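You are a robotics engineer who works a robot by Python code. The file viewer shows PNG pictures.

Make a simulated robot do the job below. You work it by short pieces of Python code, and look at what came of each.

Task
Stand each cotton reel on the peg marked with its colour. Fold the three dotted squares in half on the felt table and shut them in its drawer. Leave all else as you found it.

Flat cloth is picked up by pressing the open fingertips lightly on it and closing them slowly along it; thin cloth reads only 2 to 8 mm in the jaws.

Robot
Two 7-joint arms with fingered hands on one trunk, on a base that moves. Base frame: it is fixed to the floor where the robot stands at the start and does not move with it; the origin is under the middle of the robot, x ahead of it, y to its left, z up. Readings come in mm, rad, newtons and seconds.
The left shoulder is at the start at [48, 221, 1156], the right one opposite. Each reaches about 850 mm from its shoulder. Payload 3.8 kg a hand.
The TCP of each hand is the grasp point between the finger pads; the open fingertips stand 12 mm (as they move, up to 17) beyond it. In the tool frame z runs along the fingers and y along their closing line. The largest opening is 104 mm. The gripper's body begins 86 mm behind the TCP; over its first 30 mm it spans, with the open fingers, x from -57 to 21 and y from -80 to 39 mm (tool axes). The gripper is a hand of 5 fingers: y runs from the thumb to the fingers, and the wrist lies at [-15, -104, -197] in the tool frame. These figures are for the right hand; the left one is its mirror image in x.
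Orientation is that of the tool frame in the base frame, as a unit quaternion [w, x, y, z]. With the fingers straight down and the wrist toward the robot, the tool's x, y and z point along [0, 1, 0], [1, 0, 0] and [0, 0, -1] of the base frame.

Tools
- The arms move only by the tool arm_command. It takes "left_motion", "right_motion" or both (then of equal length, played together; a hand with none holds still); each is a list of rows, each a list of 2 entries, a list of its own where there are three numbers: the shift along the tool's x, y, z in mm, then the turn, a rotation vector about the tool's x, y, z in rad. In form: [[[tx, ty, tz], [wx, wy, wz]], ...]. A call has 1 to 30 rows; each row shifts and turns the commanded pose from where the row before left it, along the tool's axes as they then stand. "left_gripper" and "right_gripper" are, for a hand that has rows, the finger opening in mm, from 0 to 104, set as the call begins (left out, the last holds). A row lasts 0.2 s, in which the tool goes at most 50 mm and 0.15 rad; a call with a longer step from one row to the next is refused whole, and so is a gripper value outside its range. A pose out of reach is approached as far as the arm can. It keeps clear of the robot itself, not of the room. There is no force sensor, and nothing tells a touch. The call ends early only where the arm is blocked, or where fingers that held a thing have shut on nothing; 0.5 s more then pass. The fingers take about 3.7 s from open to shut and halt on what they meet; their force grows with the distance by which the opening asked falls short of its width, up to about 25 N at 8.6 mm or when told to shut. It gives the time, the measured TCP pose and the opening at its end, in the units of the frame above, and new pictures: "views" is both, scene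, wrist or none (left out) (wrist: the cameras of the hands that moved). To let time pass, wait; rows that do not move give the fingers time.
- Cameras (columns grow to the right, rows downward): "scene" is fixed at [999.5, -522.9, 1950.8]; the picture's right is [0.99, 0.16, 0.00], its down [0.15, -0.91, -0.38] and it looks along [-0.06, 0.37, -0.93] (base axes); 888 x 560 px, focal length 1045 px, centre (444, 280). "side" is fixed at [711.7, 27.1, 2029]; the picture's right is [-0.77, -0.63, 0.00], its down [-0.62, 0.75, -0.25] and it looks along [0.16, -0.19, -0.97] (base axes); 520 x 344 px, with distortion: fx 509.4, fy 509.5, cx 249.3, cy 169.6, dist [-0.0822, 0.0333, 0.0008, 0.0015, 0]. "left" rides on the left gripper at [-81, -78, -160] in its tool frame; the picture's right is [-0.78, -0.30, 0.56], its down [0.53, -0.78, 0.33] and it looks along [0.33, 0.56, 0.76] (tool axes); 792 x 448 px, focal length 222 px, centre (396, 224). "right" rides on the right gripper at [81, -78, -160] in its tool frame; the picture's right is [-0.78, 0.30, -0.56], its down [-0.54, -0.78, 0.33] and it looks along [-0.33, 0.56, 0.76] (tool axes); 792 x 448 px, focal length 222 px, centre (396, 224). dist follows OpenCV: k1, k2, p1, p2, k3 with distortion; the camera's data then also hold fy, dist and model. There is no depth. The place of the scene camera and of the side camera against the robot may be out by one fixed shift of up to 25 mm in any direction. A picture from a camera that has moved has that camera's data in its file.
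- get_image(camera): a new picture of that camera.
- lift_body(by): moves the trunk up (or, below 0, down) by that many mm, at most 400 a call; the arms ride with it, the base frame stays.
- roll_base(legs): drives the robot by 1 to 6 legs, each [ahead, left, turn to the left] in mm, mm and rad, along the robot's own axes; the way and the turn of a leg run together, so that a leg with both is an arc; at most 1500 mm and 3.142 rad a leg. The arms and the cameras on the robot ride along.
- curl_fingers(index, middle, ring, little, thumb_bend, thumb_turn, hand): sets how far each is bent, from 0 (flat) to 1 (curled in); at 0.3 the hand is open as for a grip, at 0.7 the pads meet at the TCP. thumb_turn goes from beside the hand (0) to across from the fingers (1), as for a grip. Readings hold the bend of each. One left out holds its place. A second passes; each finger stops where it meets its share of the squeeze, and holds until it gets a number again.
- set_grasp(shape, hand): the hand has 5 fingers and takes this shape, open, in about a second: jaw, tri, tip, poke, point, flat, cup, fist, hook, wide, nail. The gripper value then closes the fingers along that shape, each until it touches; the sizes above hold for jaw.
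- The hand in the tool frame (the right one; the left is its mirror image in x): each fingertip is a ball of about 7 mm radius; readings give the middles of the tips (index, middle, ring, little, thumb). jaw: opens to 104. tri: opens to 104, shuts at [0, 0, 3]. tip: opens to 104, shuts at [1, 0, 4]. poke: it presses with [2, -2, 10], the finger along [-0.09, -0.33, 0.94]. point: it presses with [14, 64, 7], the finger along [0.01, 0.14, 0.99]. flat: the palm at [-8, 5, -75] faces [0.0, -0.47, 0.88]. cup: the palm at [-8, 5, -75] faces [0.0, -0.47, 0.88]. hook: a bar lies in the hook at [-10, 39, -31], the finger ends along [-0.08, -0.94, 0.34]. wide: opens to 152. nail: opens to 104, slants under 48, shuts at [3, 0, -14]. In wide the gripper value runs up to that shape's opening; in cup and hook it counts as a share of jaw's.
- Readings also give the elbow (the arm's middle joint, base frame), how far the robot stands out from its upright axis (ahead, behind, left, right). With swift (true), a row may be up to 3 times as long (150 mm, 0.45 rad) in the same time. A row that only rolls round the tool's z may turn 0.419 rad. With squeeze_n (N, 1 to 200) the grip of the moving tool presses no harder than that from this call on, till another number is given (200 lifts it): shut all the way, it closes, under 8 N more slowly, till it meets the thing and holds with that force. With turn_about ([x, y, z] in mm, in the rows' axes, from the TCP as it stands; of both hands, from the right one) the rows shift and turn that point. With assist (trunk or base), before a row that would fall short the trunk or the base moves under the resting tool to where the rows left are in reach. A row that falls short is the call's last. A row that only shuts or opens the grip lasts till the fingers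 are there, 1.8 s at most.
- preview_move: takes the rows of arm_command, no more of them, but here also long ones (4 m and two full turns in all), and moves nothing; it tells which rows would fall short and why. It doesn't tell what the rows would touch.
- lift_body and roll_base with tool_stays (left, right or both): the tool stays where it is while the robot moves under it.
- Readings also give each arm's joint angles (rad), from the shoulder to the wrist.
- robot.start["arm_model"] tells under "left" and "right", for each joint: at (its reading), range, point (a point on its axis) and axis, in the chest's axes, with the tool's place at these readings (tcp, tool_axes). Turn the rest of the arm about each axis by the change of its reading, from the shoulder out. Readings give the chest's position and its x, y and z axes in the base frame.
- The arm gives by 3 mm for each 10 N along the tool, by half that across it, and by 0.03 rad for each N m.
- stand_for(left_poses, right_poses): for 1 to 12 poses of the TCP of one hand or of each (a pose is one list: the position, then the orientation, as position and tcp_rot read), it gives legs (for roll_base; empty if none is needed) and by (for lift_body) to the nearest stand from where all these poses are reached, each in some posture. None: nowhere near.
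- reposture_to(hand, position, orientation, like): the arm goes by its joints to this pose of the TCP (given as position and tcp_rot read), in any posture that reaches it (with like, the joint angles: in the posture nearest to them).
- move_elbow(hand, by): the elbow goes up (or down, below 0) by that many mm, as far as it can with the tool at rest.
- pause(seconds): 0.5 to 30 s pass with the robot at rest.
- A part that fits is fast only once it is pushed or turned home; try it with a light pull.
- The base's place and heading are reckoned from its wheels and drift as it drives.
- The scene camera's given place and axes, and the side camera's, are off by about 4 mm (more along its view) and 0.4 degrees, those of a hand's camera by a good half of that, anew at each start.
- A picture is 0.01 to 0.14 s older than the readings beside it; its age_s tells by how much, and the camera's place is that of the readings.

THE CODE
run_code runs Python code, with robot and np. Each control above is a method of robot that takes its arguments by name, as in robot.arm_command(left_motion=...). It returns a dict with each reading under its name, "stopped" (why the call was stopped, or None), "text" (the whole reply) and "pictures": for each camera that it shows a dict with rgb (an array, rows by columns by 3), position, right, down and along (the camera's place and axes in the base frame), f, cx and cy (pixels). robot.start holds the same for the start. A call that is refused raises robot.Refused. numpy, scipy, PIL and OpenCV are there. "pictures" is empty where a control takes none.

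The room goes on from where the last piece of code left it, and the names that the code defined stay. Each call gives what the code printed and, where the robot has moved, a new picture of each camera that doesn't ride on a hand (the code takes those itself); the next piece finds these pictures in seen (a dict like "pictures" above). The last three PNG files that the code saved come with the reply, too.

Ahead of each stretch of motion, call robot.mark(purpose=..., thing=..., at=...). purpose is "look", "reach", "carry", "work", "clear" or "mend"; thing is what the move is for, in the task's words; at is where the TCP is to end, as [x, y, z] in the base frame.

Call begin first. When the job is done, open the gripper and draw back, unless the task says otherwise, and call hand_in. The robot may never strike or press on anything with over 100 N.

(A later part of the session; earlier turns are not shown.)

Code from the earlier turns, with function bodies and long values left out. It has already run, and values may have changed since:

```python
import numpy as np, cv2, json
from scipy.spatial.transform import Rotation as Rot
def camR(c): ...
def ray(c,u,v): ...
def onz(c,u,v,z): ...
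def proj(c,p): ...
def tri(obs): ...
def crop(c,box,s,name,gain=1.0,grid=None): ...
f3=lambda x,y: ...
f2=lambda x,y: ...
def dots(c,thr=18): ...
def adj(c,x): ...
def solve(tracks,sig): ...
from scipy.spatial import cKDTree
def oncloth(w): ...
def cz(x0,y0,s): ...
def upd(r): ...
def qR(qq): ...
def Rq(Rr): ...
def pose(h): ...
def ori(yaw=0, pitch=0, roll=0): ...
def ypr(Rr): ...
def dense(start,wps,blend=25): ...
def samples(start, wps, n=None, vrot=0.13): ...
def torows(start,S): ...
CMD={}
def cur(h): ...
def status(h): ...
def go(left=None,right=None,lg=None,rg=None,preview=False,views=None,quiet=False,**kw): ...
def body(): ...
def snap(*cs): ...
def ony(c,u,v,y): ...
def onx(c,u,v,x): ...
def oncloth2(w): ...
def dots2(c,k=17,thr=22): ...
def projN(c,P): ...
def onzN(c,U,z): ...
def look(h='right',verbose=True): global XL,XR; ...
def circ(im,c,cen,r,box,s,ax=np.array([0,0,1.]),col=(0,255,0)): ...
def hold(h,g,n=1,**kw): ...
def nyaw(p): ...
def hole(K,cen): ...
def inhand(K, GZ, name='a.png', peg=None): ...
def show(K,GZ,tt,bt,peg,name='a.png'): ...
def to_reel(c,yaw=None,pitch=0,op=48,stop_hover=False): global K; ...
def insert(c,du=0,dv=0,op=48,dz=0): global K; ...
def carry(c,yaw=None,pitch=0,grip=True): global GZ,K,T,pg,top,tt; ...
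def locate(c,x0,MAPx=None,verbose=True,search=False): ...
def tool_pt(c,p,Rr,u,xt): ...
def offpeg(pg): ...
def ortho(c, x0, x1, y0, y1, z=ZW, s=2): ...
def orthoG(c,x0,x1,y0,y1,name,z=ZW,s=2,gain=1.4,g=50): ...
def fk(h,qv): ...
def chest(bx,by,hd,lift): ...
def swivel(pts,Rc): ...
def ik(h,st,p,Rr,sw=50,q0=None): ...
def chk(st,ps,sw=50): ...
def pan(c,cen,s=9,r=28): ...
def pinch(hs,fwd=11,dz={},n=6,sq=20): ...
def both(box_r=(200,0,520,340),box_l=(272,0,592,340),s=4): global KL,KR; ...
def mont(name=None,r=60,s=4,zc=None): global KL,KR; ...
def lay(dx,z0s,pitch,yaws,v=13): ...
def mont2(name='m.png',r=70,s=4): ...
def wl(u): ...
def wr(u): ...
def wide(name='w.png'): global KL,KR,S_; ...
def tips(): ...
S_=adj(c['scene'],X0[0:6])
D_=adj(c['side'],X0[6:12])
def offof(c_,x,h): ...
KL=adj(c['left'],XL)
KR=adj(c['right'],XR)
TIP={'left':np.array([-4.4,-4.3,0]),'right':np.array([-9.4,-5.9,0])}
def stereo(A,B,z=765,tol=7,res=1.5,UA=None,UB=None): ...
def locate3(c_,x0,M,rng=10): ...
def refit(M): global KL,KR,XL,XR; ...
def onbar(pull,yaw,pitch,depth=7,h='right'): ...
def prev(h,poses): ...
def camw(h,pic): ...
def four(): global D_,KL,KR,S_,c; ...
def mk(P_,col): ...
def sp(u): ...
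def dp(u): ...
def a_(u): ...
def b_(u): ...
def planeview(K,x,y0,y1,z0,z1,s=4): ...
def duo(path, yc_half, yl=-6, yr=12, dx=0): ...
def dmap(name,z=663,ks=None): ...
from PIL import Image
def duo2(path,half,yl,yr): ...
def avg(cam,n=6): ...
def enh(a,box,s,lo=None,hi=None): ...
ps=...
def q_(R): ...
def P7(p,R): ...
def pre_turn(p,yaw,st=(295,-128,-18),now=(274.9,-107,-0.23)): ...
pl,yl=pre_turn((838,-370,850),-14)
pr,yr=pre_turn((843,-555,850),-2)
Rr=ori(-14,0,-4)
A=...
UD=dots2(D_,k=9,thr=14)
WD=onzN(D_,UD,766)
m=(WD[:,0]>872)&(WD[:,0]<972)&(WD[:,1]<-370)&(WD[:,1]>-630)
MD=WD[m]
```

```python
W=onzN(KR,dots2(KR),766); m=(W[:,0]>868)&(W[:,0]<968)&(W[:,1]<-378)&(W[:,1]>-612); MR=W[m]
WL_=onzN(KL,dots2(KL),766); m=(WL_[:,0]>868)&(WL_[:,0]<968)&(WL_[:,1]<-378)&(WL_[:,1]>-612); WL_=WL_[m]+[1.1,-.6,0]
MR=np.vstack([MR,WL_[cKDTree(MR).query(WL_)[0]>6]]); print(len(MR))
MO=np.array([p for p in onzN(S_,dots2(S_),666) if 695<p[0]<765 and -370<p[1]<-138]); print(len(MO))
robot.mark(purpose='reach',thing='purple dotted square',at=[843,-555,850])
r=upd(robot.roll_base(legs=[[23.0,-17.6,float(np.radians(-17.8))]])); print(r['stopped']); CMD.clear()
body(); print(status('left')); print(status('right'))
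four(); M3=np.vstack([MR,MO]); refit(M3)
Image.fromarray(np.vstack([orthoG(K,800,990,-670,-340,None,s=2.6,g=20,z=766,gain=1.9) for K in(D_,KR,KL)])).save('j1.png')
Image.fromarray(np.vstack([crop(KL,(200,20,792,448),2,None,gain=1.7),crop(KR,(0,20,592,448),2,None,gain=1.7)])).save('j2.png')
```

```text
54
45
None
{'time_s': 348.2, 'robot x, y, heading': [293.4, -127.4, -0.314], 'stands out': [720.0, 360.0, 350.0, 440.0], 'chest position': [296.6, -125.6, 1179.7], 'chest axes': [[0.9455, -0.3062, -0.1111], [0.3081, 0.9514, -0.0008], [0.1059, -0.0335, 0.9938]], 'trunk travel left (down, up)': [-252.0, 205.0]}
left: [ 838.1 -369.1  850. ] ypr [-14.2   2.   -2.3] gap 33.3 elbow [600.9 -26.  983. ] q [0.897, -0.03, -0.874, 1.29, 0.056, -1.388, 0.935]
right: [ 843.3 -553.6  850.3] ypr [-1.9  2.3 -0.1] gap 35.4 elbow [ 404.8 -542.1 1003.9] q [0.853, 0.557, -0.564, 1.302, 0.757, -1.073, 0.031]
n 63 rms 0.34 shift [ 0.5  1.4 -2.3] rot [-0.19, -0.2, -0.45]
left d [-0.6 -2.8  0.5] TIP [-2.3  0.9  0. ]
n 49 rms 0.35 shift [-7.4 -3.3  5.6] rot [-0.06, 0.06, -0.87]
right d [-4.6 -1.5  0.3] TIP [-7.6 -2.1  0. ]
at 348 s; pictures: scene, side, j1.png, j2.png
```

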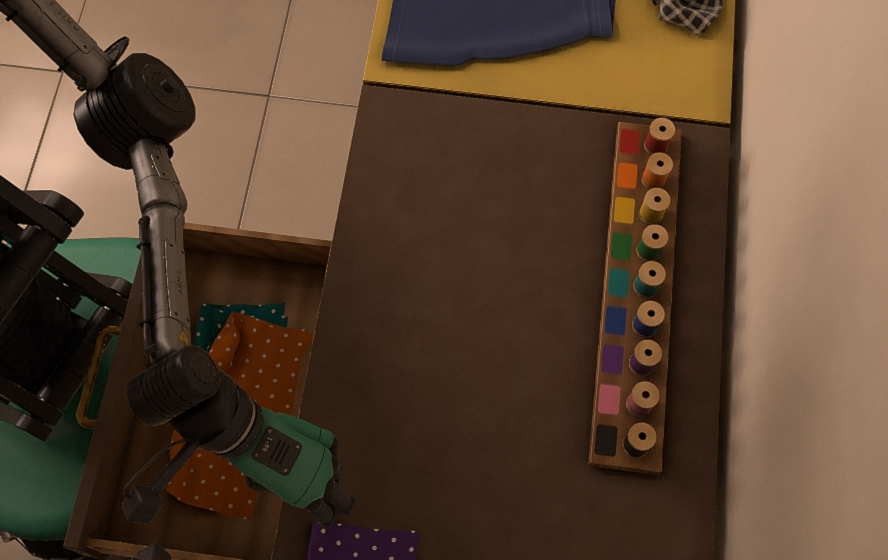

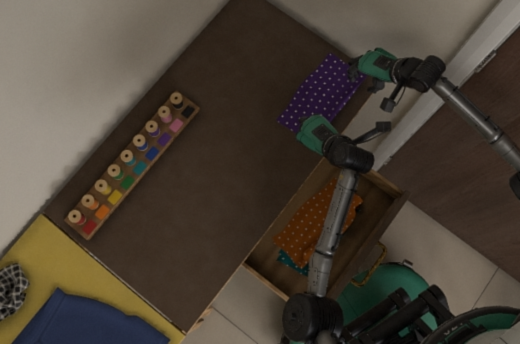

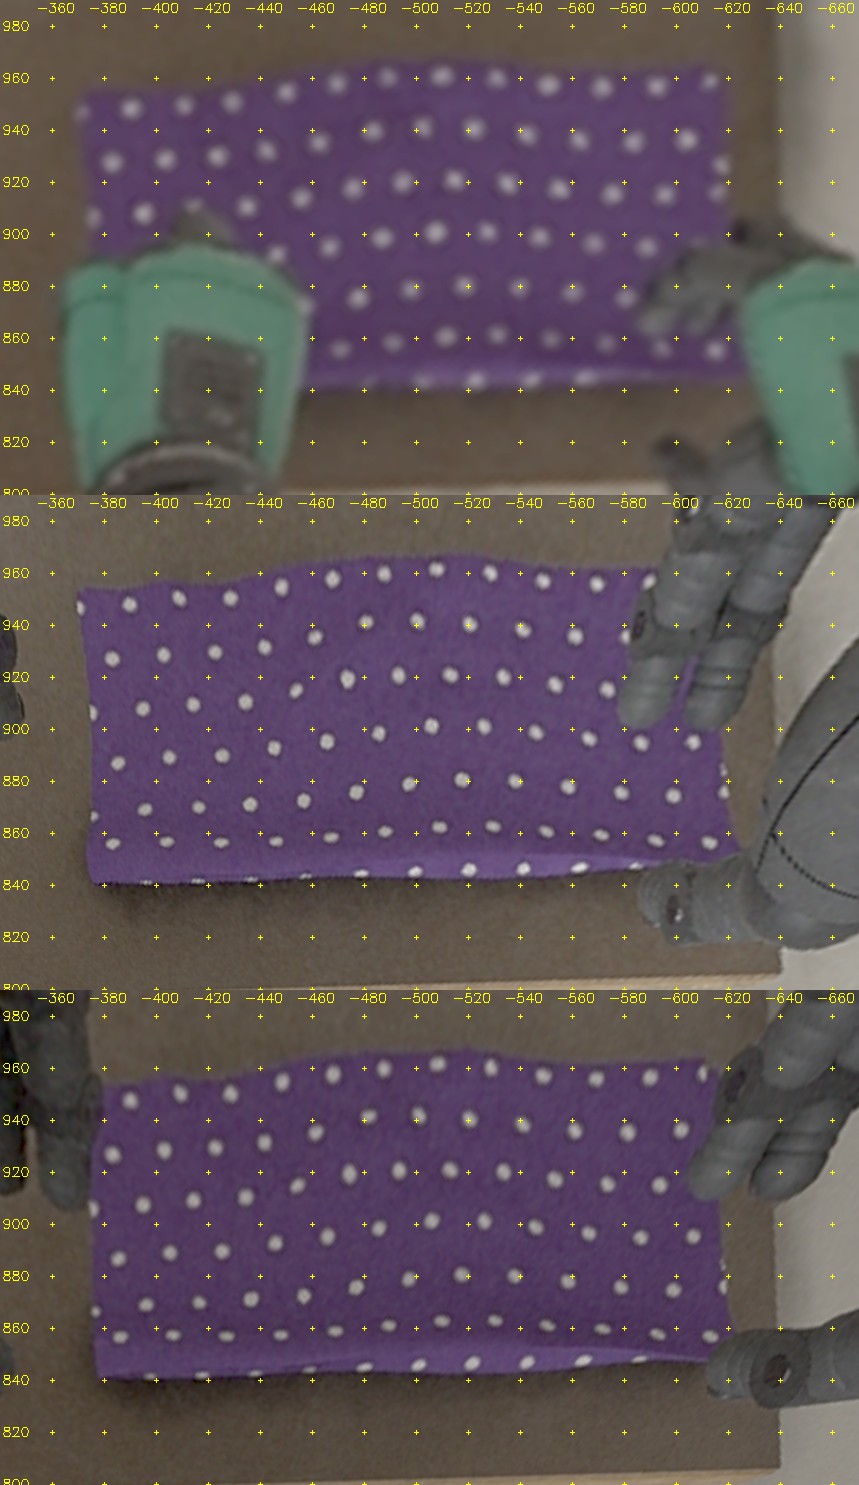

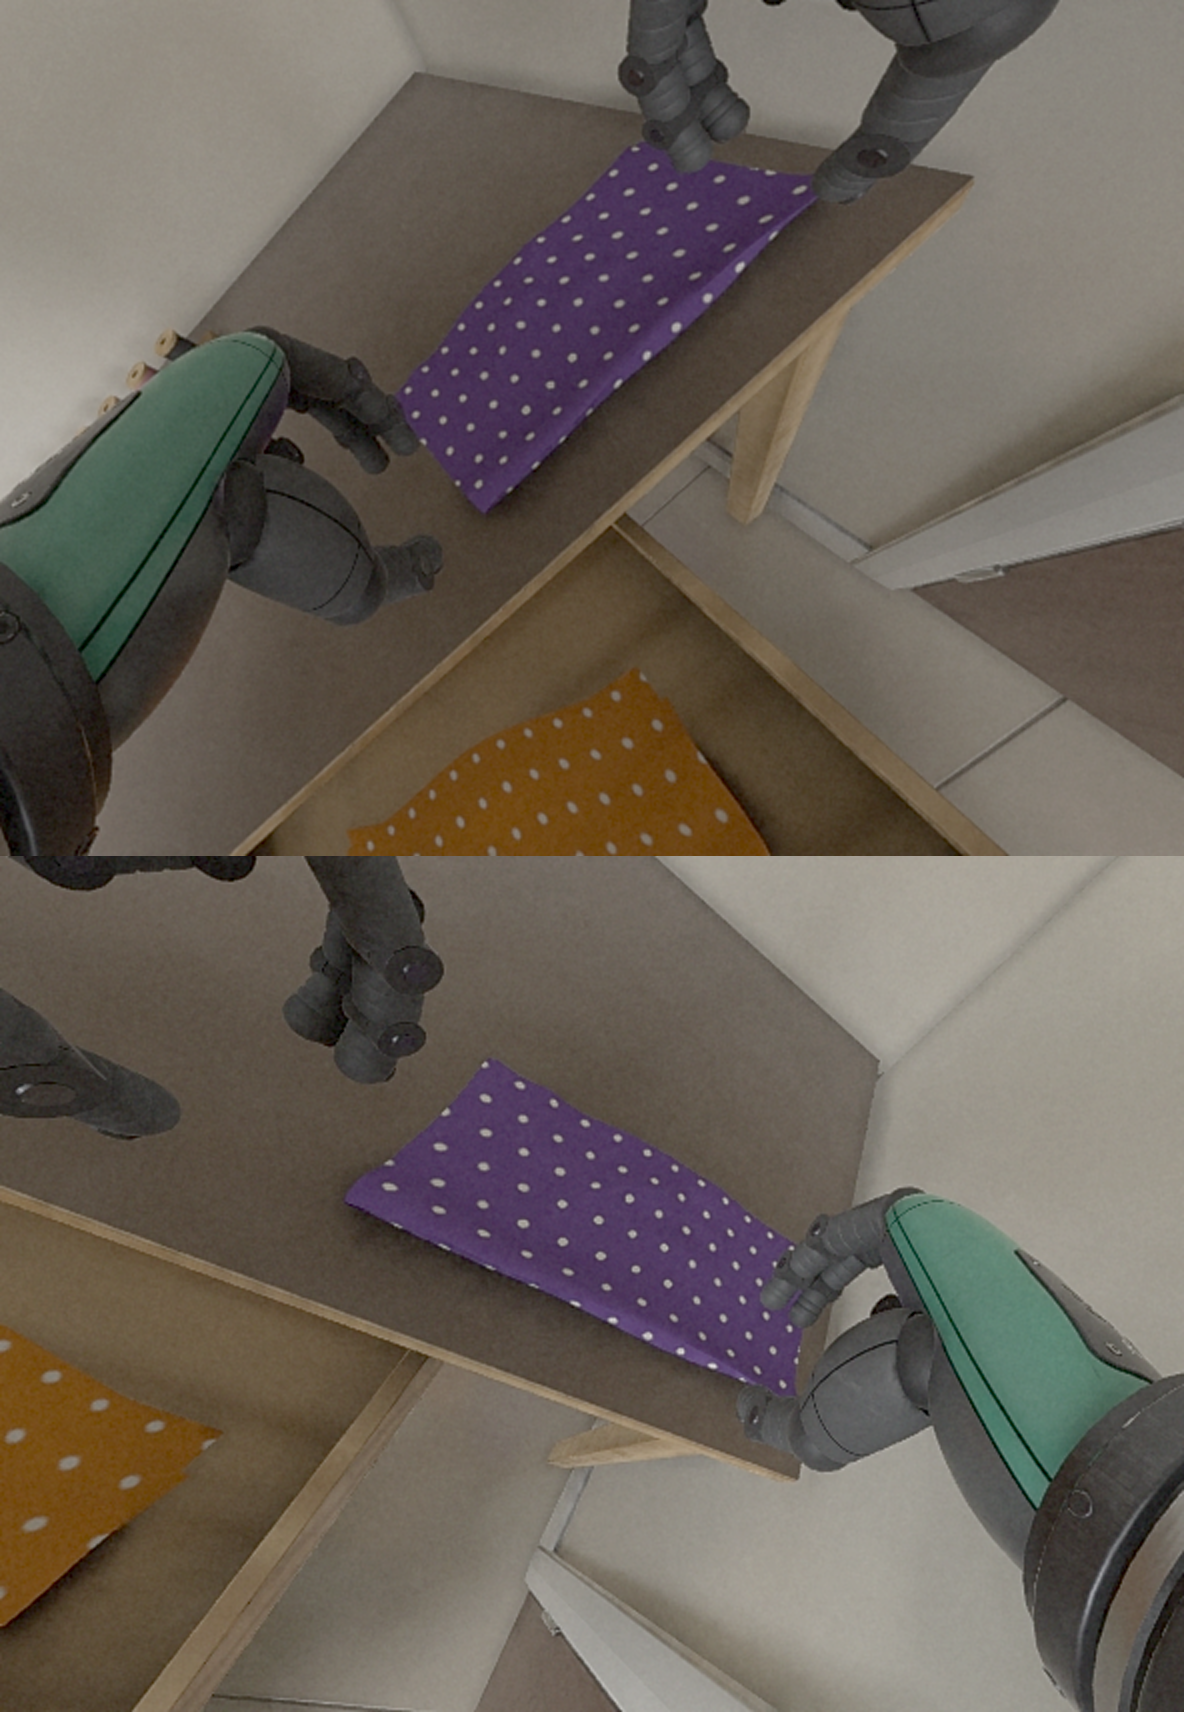

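```python
robot.mark(purpose='reach',thing='purple dotted square',at=[846,-490,771])
RL=ori(-14,0,-2); RR=ori(-2,0,0)
wL=np.array([842.2,-397,770.8]); wR=np.array([848.5,-583,772.2])
A=dict(left=[(wL+[0,0,20]-TIP['left'],RL,18),(wL+[0,0,6]-TIP['left'],RL,7),(wL-TIP['left'],RL,3)],right=[(wR+[0,0,20]-TIP['right'],RR,18),(wR+[0,0,6]-TIP['right'],RR,7),(wR-TIP['right'],RR,3)])
go(**A,preview=True,quiet=True)
go(**A)
tips()
four()
def near(K,p,w=70,s=6):
    u=projN(K,np.array([p],float))[0][0]; x0=int(np.clip(u[0]-w,0,792-2*w)); y0=int(np.clip(u[1]-w*.75,0,448-1.5*w)); return enh(K['rgb'],(x0,y0,x0+2*w,y0+int(1.5*w)),s*60/w)
def quad(name,pl,pr): Image.fromarray(np.vstack([np.hstack([near(KR,pl),near(KL,pr)]),np.hstack([near(KL,pl),near(KR,pr)])])).save(name)
quad('k1.png',wL,wR)
```

```text
8 rows; every row is in reach
left fingertips at the last pose, as now bent (base frame): [[865.0, -413.0, 767.0], [870.0, -397.0, 767.0], [844.0, -371.0, 825.0], [846.0, -360.0, 832.0], [820.0, -393.0, 768.0]]
right fingertips at the last pose, as now bent (base frame): [[880.0, -573.0, 768.0], [880.0, -590.0, 768.0], [848.0, -605.0, 827.0], [847.0, -618.0, 834.0], [831.0, -581.0, 769.0]]
left: [ 844.3 -398.8  771.5] ypr [-14.1   0.1  -2.1] gap 33.3 elbow [ 622.1  -53.  1027. ] q [1.112, -0.077, -1.292, 0.894, 0.353, -1.105, 1.185] err [-0.2 -0.9  0.7]
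right: [ 856.6 -582.1  773.3] ypr [-1.9 -0.   0.2] gap 35.4 elbow [ 433.1 -518.9 1005.1] q [0.911, 0.443, -0.588, 0.922, 0.813, -0.897, -0.176] err [ 0.5 -1.2  1.1]
left [ 844.3 -398.8  771.5] 33.3 [[863.3, -412.5, 768.7], [866.6, -396.2, 766.7], [817.8, -391.6, 768.2]]
right [ 856.6 -582.1  773.3] 35.4 [[873.4, -576.3, 769.5], [872.1, -592.9, 770.6], [824.2, -582.6, 770.2]]
at 350 s; pictures: scene, side, k1.png
```

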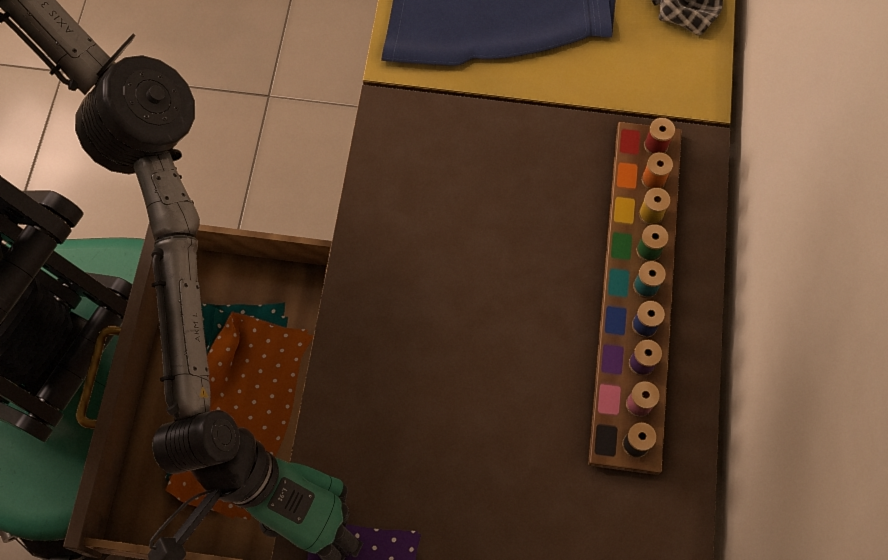

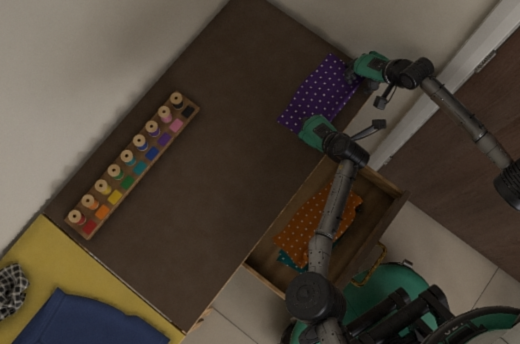

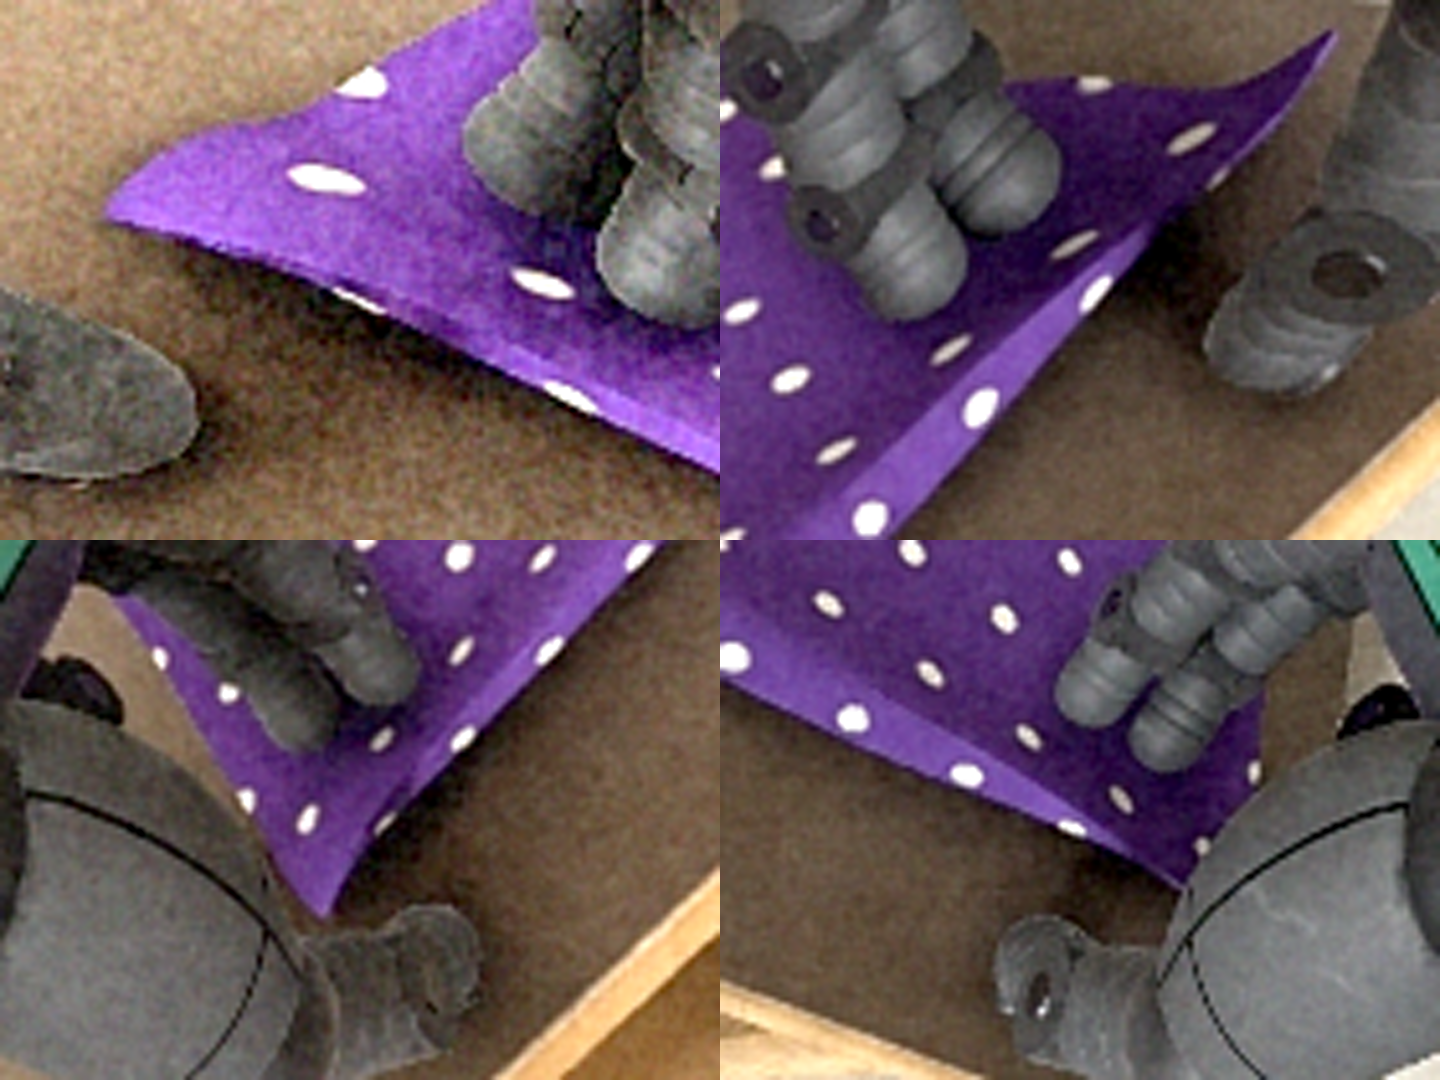

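```python
robot.mark(purpose='reach',thing='purple dotted square',at=[862,-492,771])
eL=wL+RL.apply([0,16.5,0]); eR=wR+RR.apply([0,17.5,0]); print(eL,eR)
go(left=[(eL-TIP['left'],RL,2.6)],right=[(eR-TIP['right'],RR,2.7)],lg=0,rg=0,squeeze_n=9)
r=upd(robot.arm_command(left_motion=[[[0,0,0],[0,0,0]]],right_motion=[[[0,0,0],[0,0,0]]],left_gripper=0,right_gripper=0,squeeze_n=9))
tips(); four(); quad('l1.png',eL,eR)
Image.fromarray(np.vstack([orthoG(K,800,990,-670,-340,None,s=2.6,g=20,z=766,gain=1.9) for K in(KR,KL)])).save('l2.png')
```

```text
[ 858.2 -401.   770.8] [ 866.  -583.6  772.2]
left: [ 859.2 -403.   772.3] ypr [-14.1  -0.1  -2.1] gap 0.0 elbow [ 627.8  -67.9 1051.1] q [1.22, -0.119, -1.456, 0.757, 0.532, -1.014, 1.211] err [-1.3 -1.1  1.5]
right: [ 872.  -582.6  774.1] ypr [-1.9 -0.2  0.1] gap 0.0 elbow [ 454.8 -507.9 1017.2] q [0.988, 0.379, -0.595, 0.777, 0.82, -0.871, -0.232] err [-1.6 -1.1  1.9]
left [ 860.1 -403.4  772.1] 0.0 [[853.8, -410.3, 768.7], [863.5, -394.7, 768.7], [850.4, -399.9, 768.1]]
right [ 872.6 -582.1  773.8] 0.0 [[865.0, -576.3, 770.8], [865.9, -593.3, 770.1], [854.8, -583.4, 769.5]]
at 353 s; pictures: scene, side, l1.png, l2.png
```

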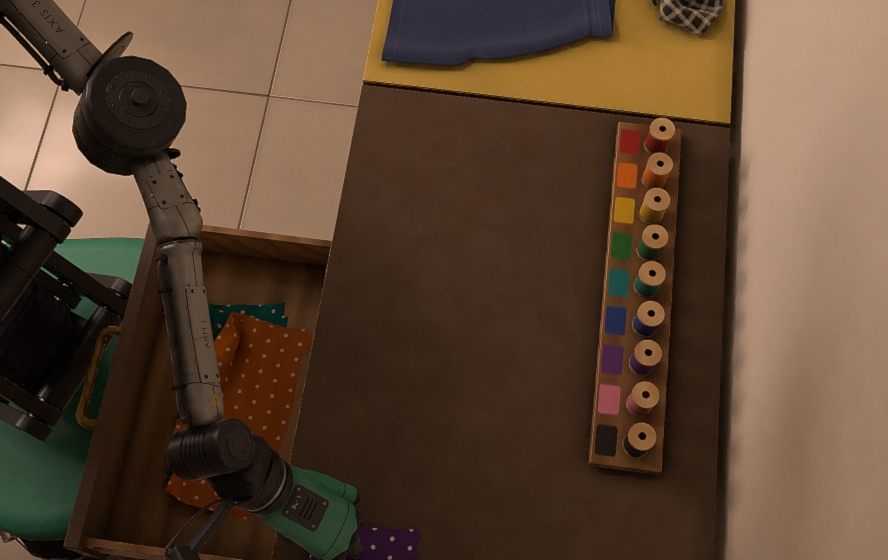

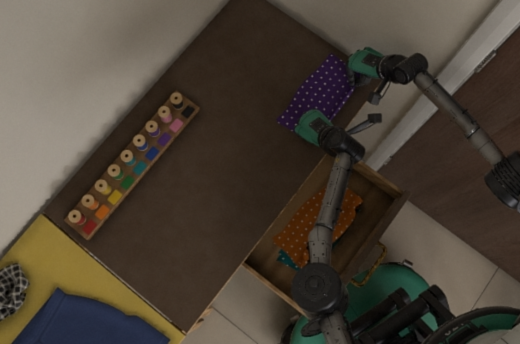

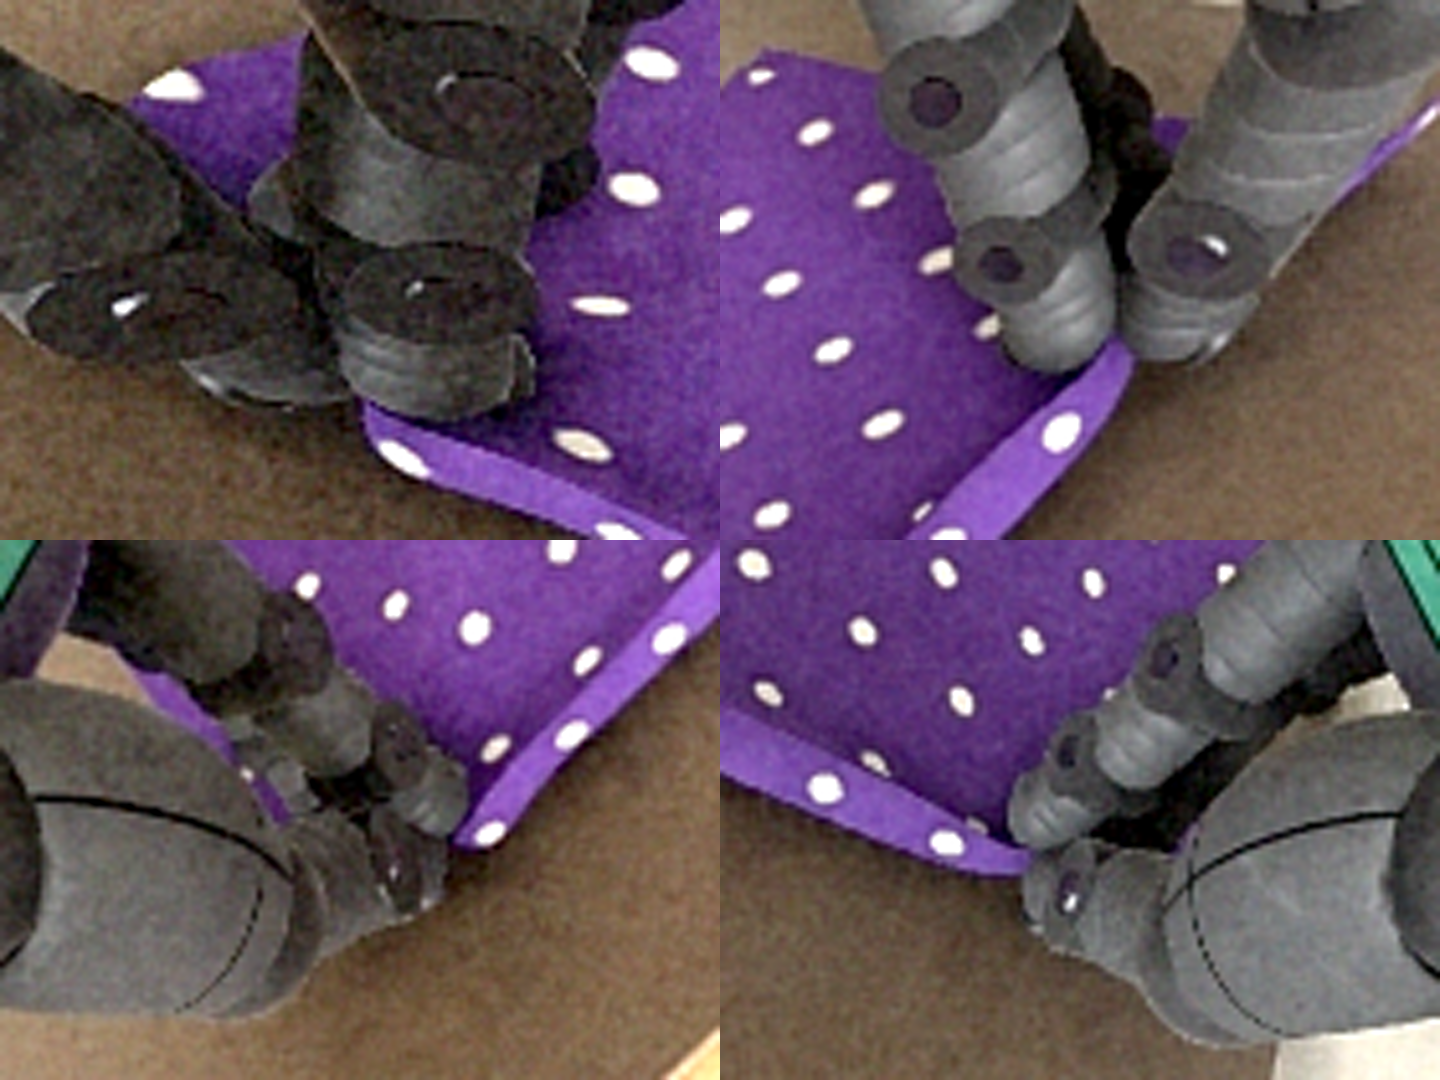

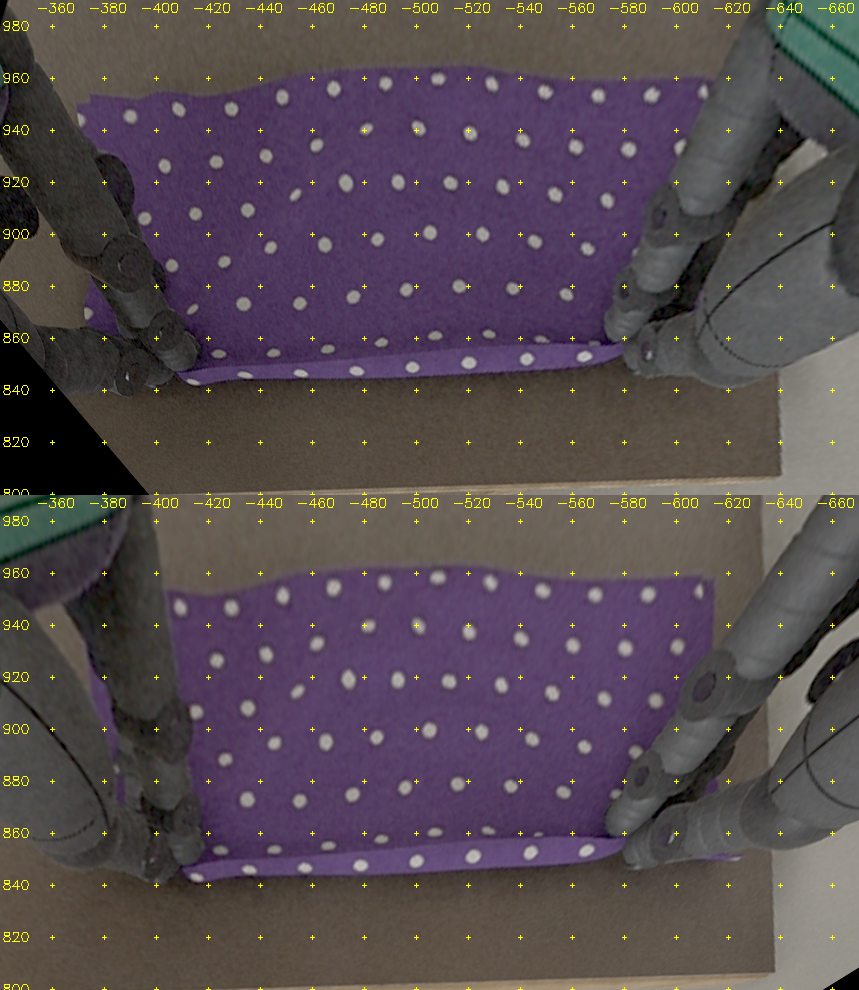

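```python
robot.mark(purpose='carry',thing='purple dotted square',at=[864,-488,805])
go(left=[(eL+[0,0,10]-TIP['left'],RL,5),(eL+[2,2,34]-TIP['left'],RL,9)],right=[(eR+[0,0,10]-TIP['right'],RR,5),(eR+[2,2,34]-TIP['right'],RR,9)])
tips(); four(); quad('m1.png',eL+[0,0,30],eR+[0,0,30])
Image.fromarray(np.vstack([crop(KL,(200,20,792,448),2,None,gain=1.7),crop(KR,(0,20,592,448),2,None,gain=1.7)])).save('m2.png')
```

```text
left: [ 863.2 -400.8  804.7] ypr [-14.1  -0.1  -2.1] gap 0.0 elbow [ 640.1  -56.1 1060. ] q [1.255, -0.065, -1.421, 0.873, 0.546, -1.096, 1.201] err [ 0.7 -0.9 -0.1]
right: [ 875.3 -580.   806. ] ypr [-1.9 -0.3  0.2] gap 0.0 elbow [ 451.  -516.  1020.9] q [0.997, 0.412, -0.59, 0.878, 0.801, -0.953, -0.171] err [-0.3 -0.5 -0.2]
left [ 863.2 -400.8  804.7] 0.0 [[856.9, -407.7, 801.3], [866.6, -392.1, 801.3], [853.5, -397.3, 800.7]]
right [ 875.3 -580.   806. ] 0.0 [[867.7, -574.2, 803.0], [868.6, -591.2, 802.3], [859.4, -581.3, 801.0]]
at 355 s; pictures: scene, side, m1.png, m2.png
```

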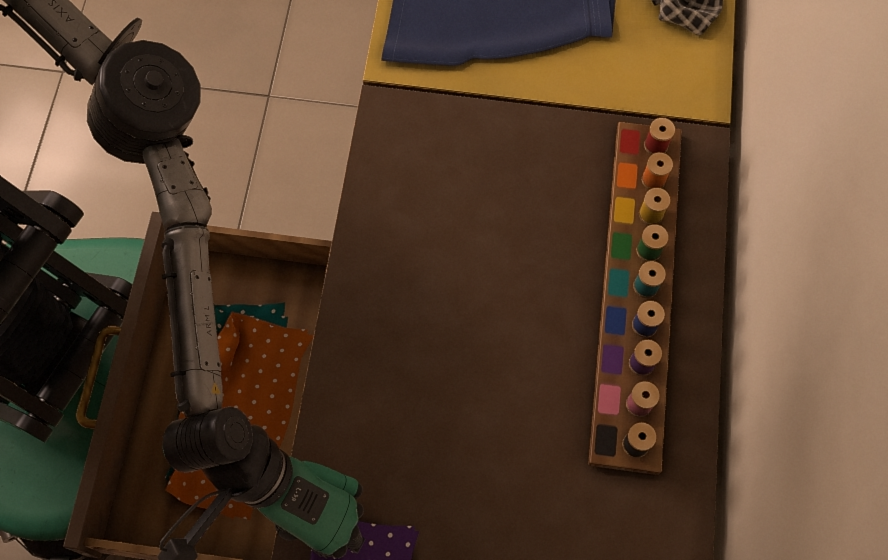

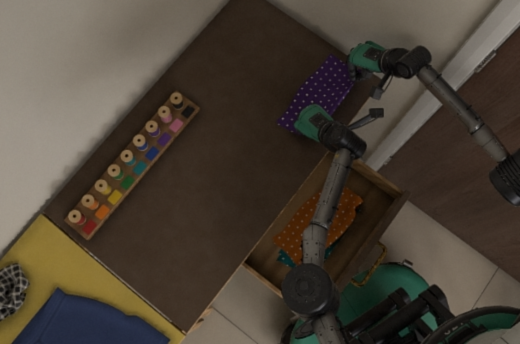

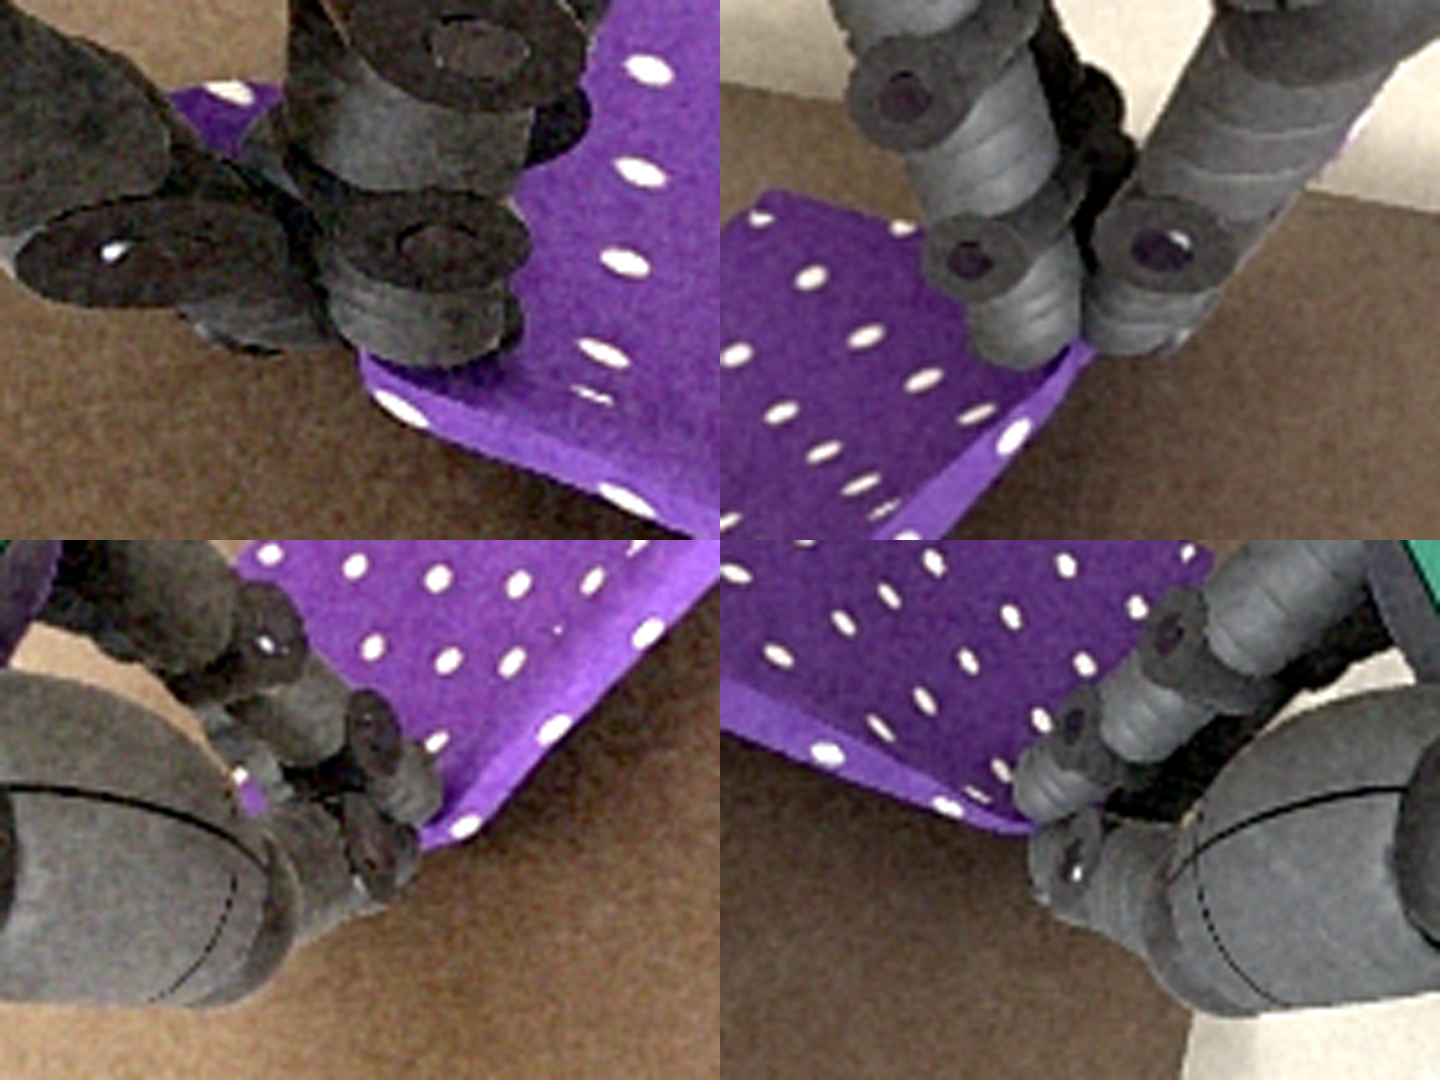

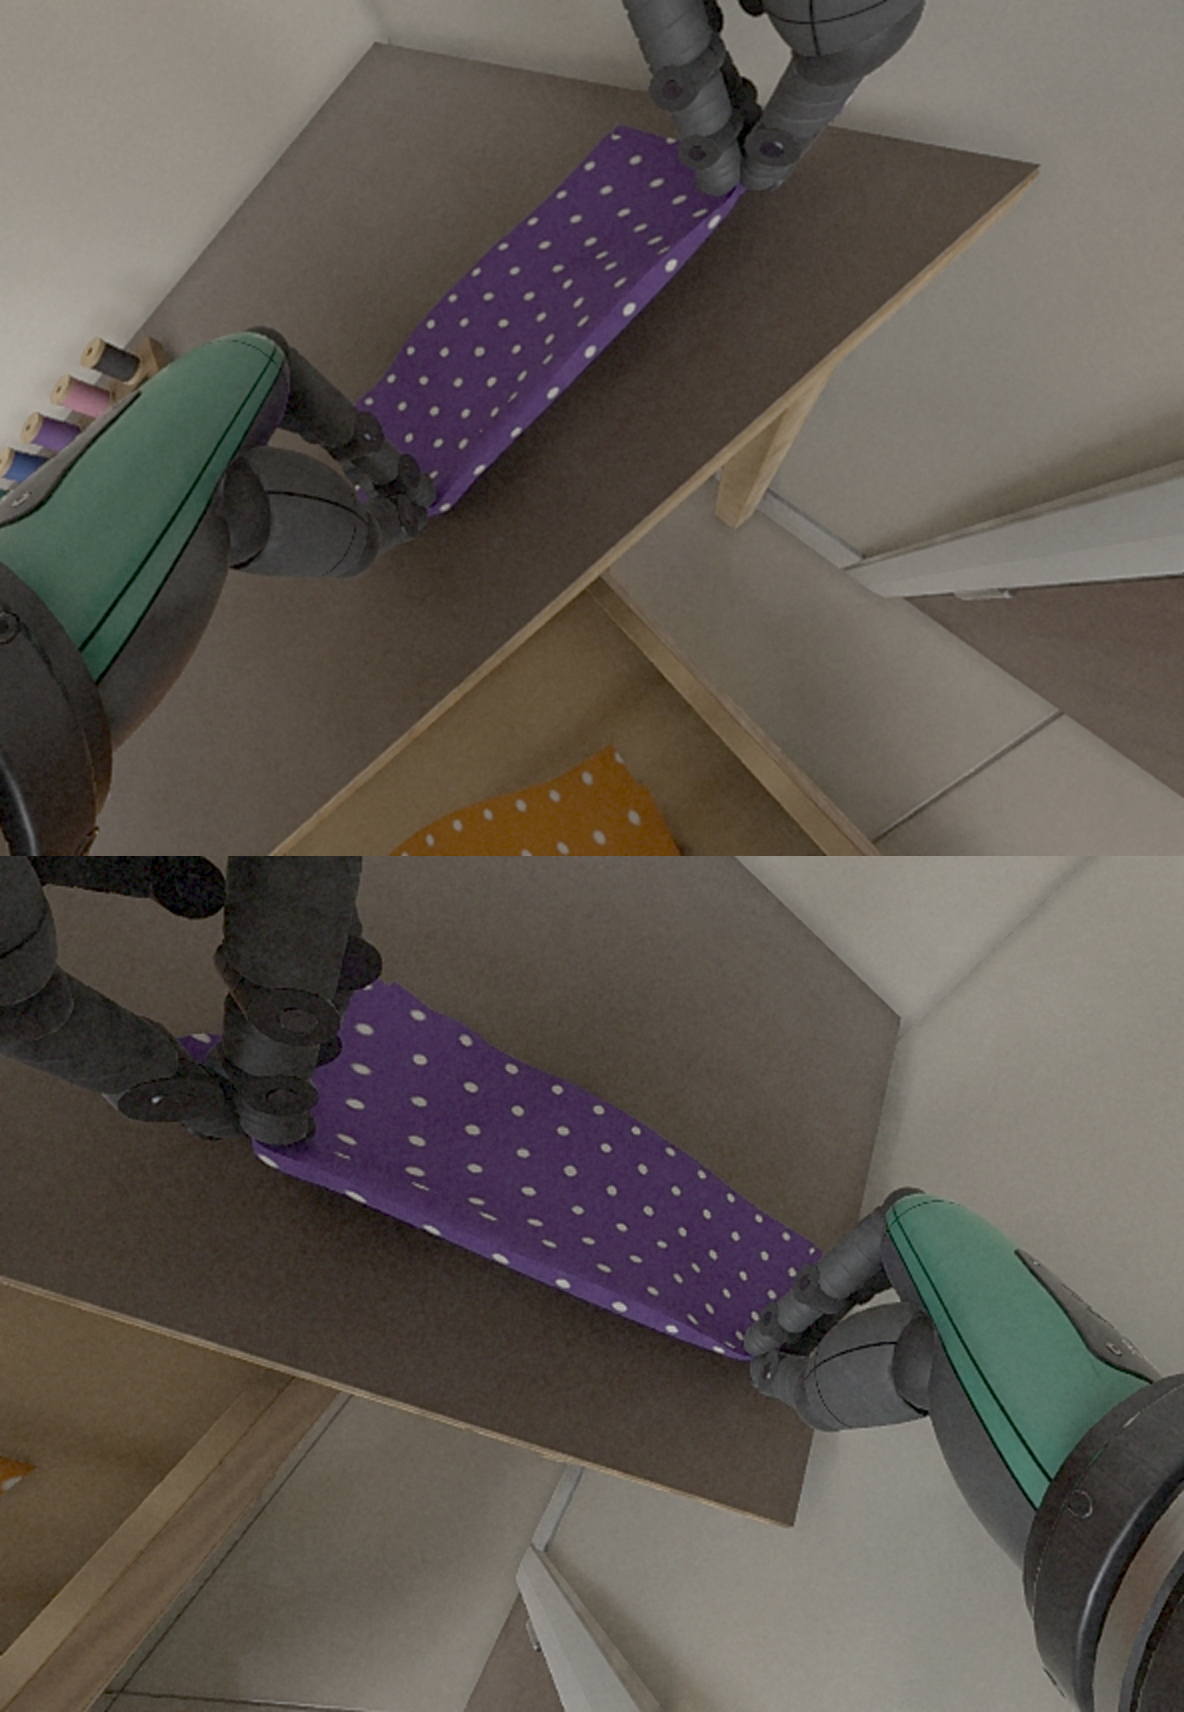

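```python
robot.mark(purpose='carry',thing='purple dotted square',at=[780,-243,812])
cl=cur('left')[0]+TIP['left']; cr=cur('right')[0]+TIP['right']; print(cl,cr,np.linalg.norm(cl-cr))
def duo3(path,half=91.2):
    L=[];R=[]
    for x,y,z,dx,yl,yr,pt,v in path:
        L.append((np.array([x-dx,y+half,z])-TIP['left'],ori(yl,pt,-2),v)); R.append((np.array([x+dx,y-half,z+1.3])-TIP['right'],ori(yr,pt),v))
    return dict(left=L,right=R)
A=duo3([(870,-484,845,3.9,-14,-2,2,12),(868,-462,884,3.9,-14,-1,4,14),(850,-410,897,3.5,-13,0,5,20),(805,-300,897,3,-12,3,5,24),(784,-252,884,2.5,-12,4,5,17),(780,-243,852,2,-12,4,5,13),(780,-243,812,2,-12,4,4,12)])
for (a,Ra,_),(b,Rb,_) in zip(A['left'],A['right']): print(round(np.linalg.norm(a+TIP['left']+Ra.apply([-81,-78,-160])-b-TIP['right']-Rb.apply([81,-78,-160])),1),end=' ')
print()
go(**A,preview=True,quiet=True)
```

```text
[ 860.2 -399.   804.8] [ 868.  -581.6  806.2] 182.7900163706532
52.8 54.4 53.3 54.1 55.1 54.8 54.1 
24 rows; every row is in reach
left fingertips at the last pose, as now bent (base frame): [[777.0, -161.0, 809.0], [786.0, -146.0, 808.0], [778.0, -125.0, 877.0], [778.0, -113.0, 880.0], [773.0, -151.0, 807.0]]
right fingertips at the last pose, as now bent (base frame): [[789.0, -325.0, 810.0], [792.0, -342.0, 810.0], [783.0, -359.0, 878.0], [782.0, -371.0, 883.0], [781.0, -334.0, 809.0]]
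at 355 s; pictures: scene, side
```

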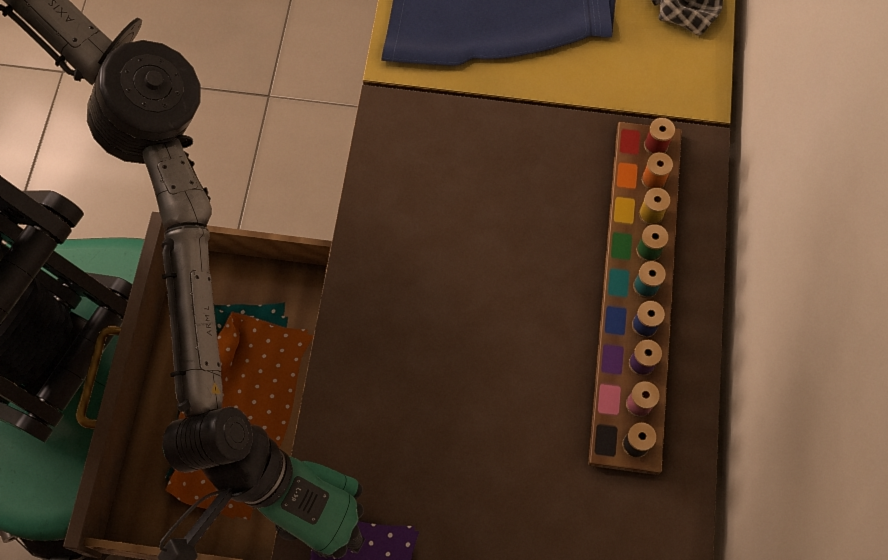

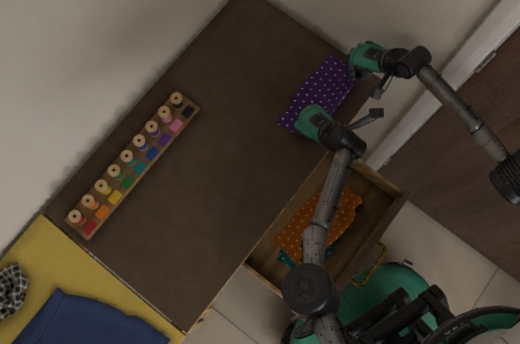

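```python
half=90.7
A=duo3([(870,-484,845,3.9,-14,-2,2,12),(868,-462,884,3.9,-14,-1,4,14),(850,-410,897,3.5,-13,0,5,20),(805,-300,897,3,-12,3,5,24),(784,-252,884,2.5,-12,4,5,17),(780,-243,852,2,-12,4,5,13),(780,-243,812,2,-12,4,4,12)],half)
go(**A)
four()
dmap('n_dm.png',z=666)
Image.fromarray(np.vstack([planeview(K,775,-390,-80,650,850,s=3) for K in (KL,KR)])).save('n_pv.png')
Image.fromarray(np.vstack([crop(KL,(250,50,792,448),2,None,gain=1.7),crop(KR,(0,50,542,448),2,None,gain=1.7)])).save('n_w.png')
```

```text
left: [ 780.8 -154.3  811.4] ypr [-11.9   4.3  -2. ] gap 0.0 elbow [ 637.   212.1 1069. ] q [1.148, 0.88, -1.55, 2.08, 0.349, -1.267, 1.534] err [ 0.5 -1.1 -0.6]
right: [ 789.3 -332.5  813.2] ypr [ 4.   3.8 -0.1] gap 0.0 elbow [ 381.2 -495.9  948.1] q [0.632, 0.435, -0.787, 1.758, 0.374, -1.164, 0.463] err [-0.3 -0.9 -0.1]
at 360 s; pictures: scene, side, n_dm.png, n_pv.png, n_w.png
```

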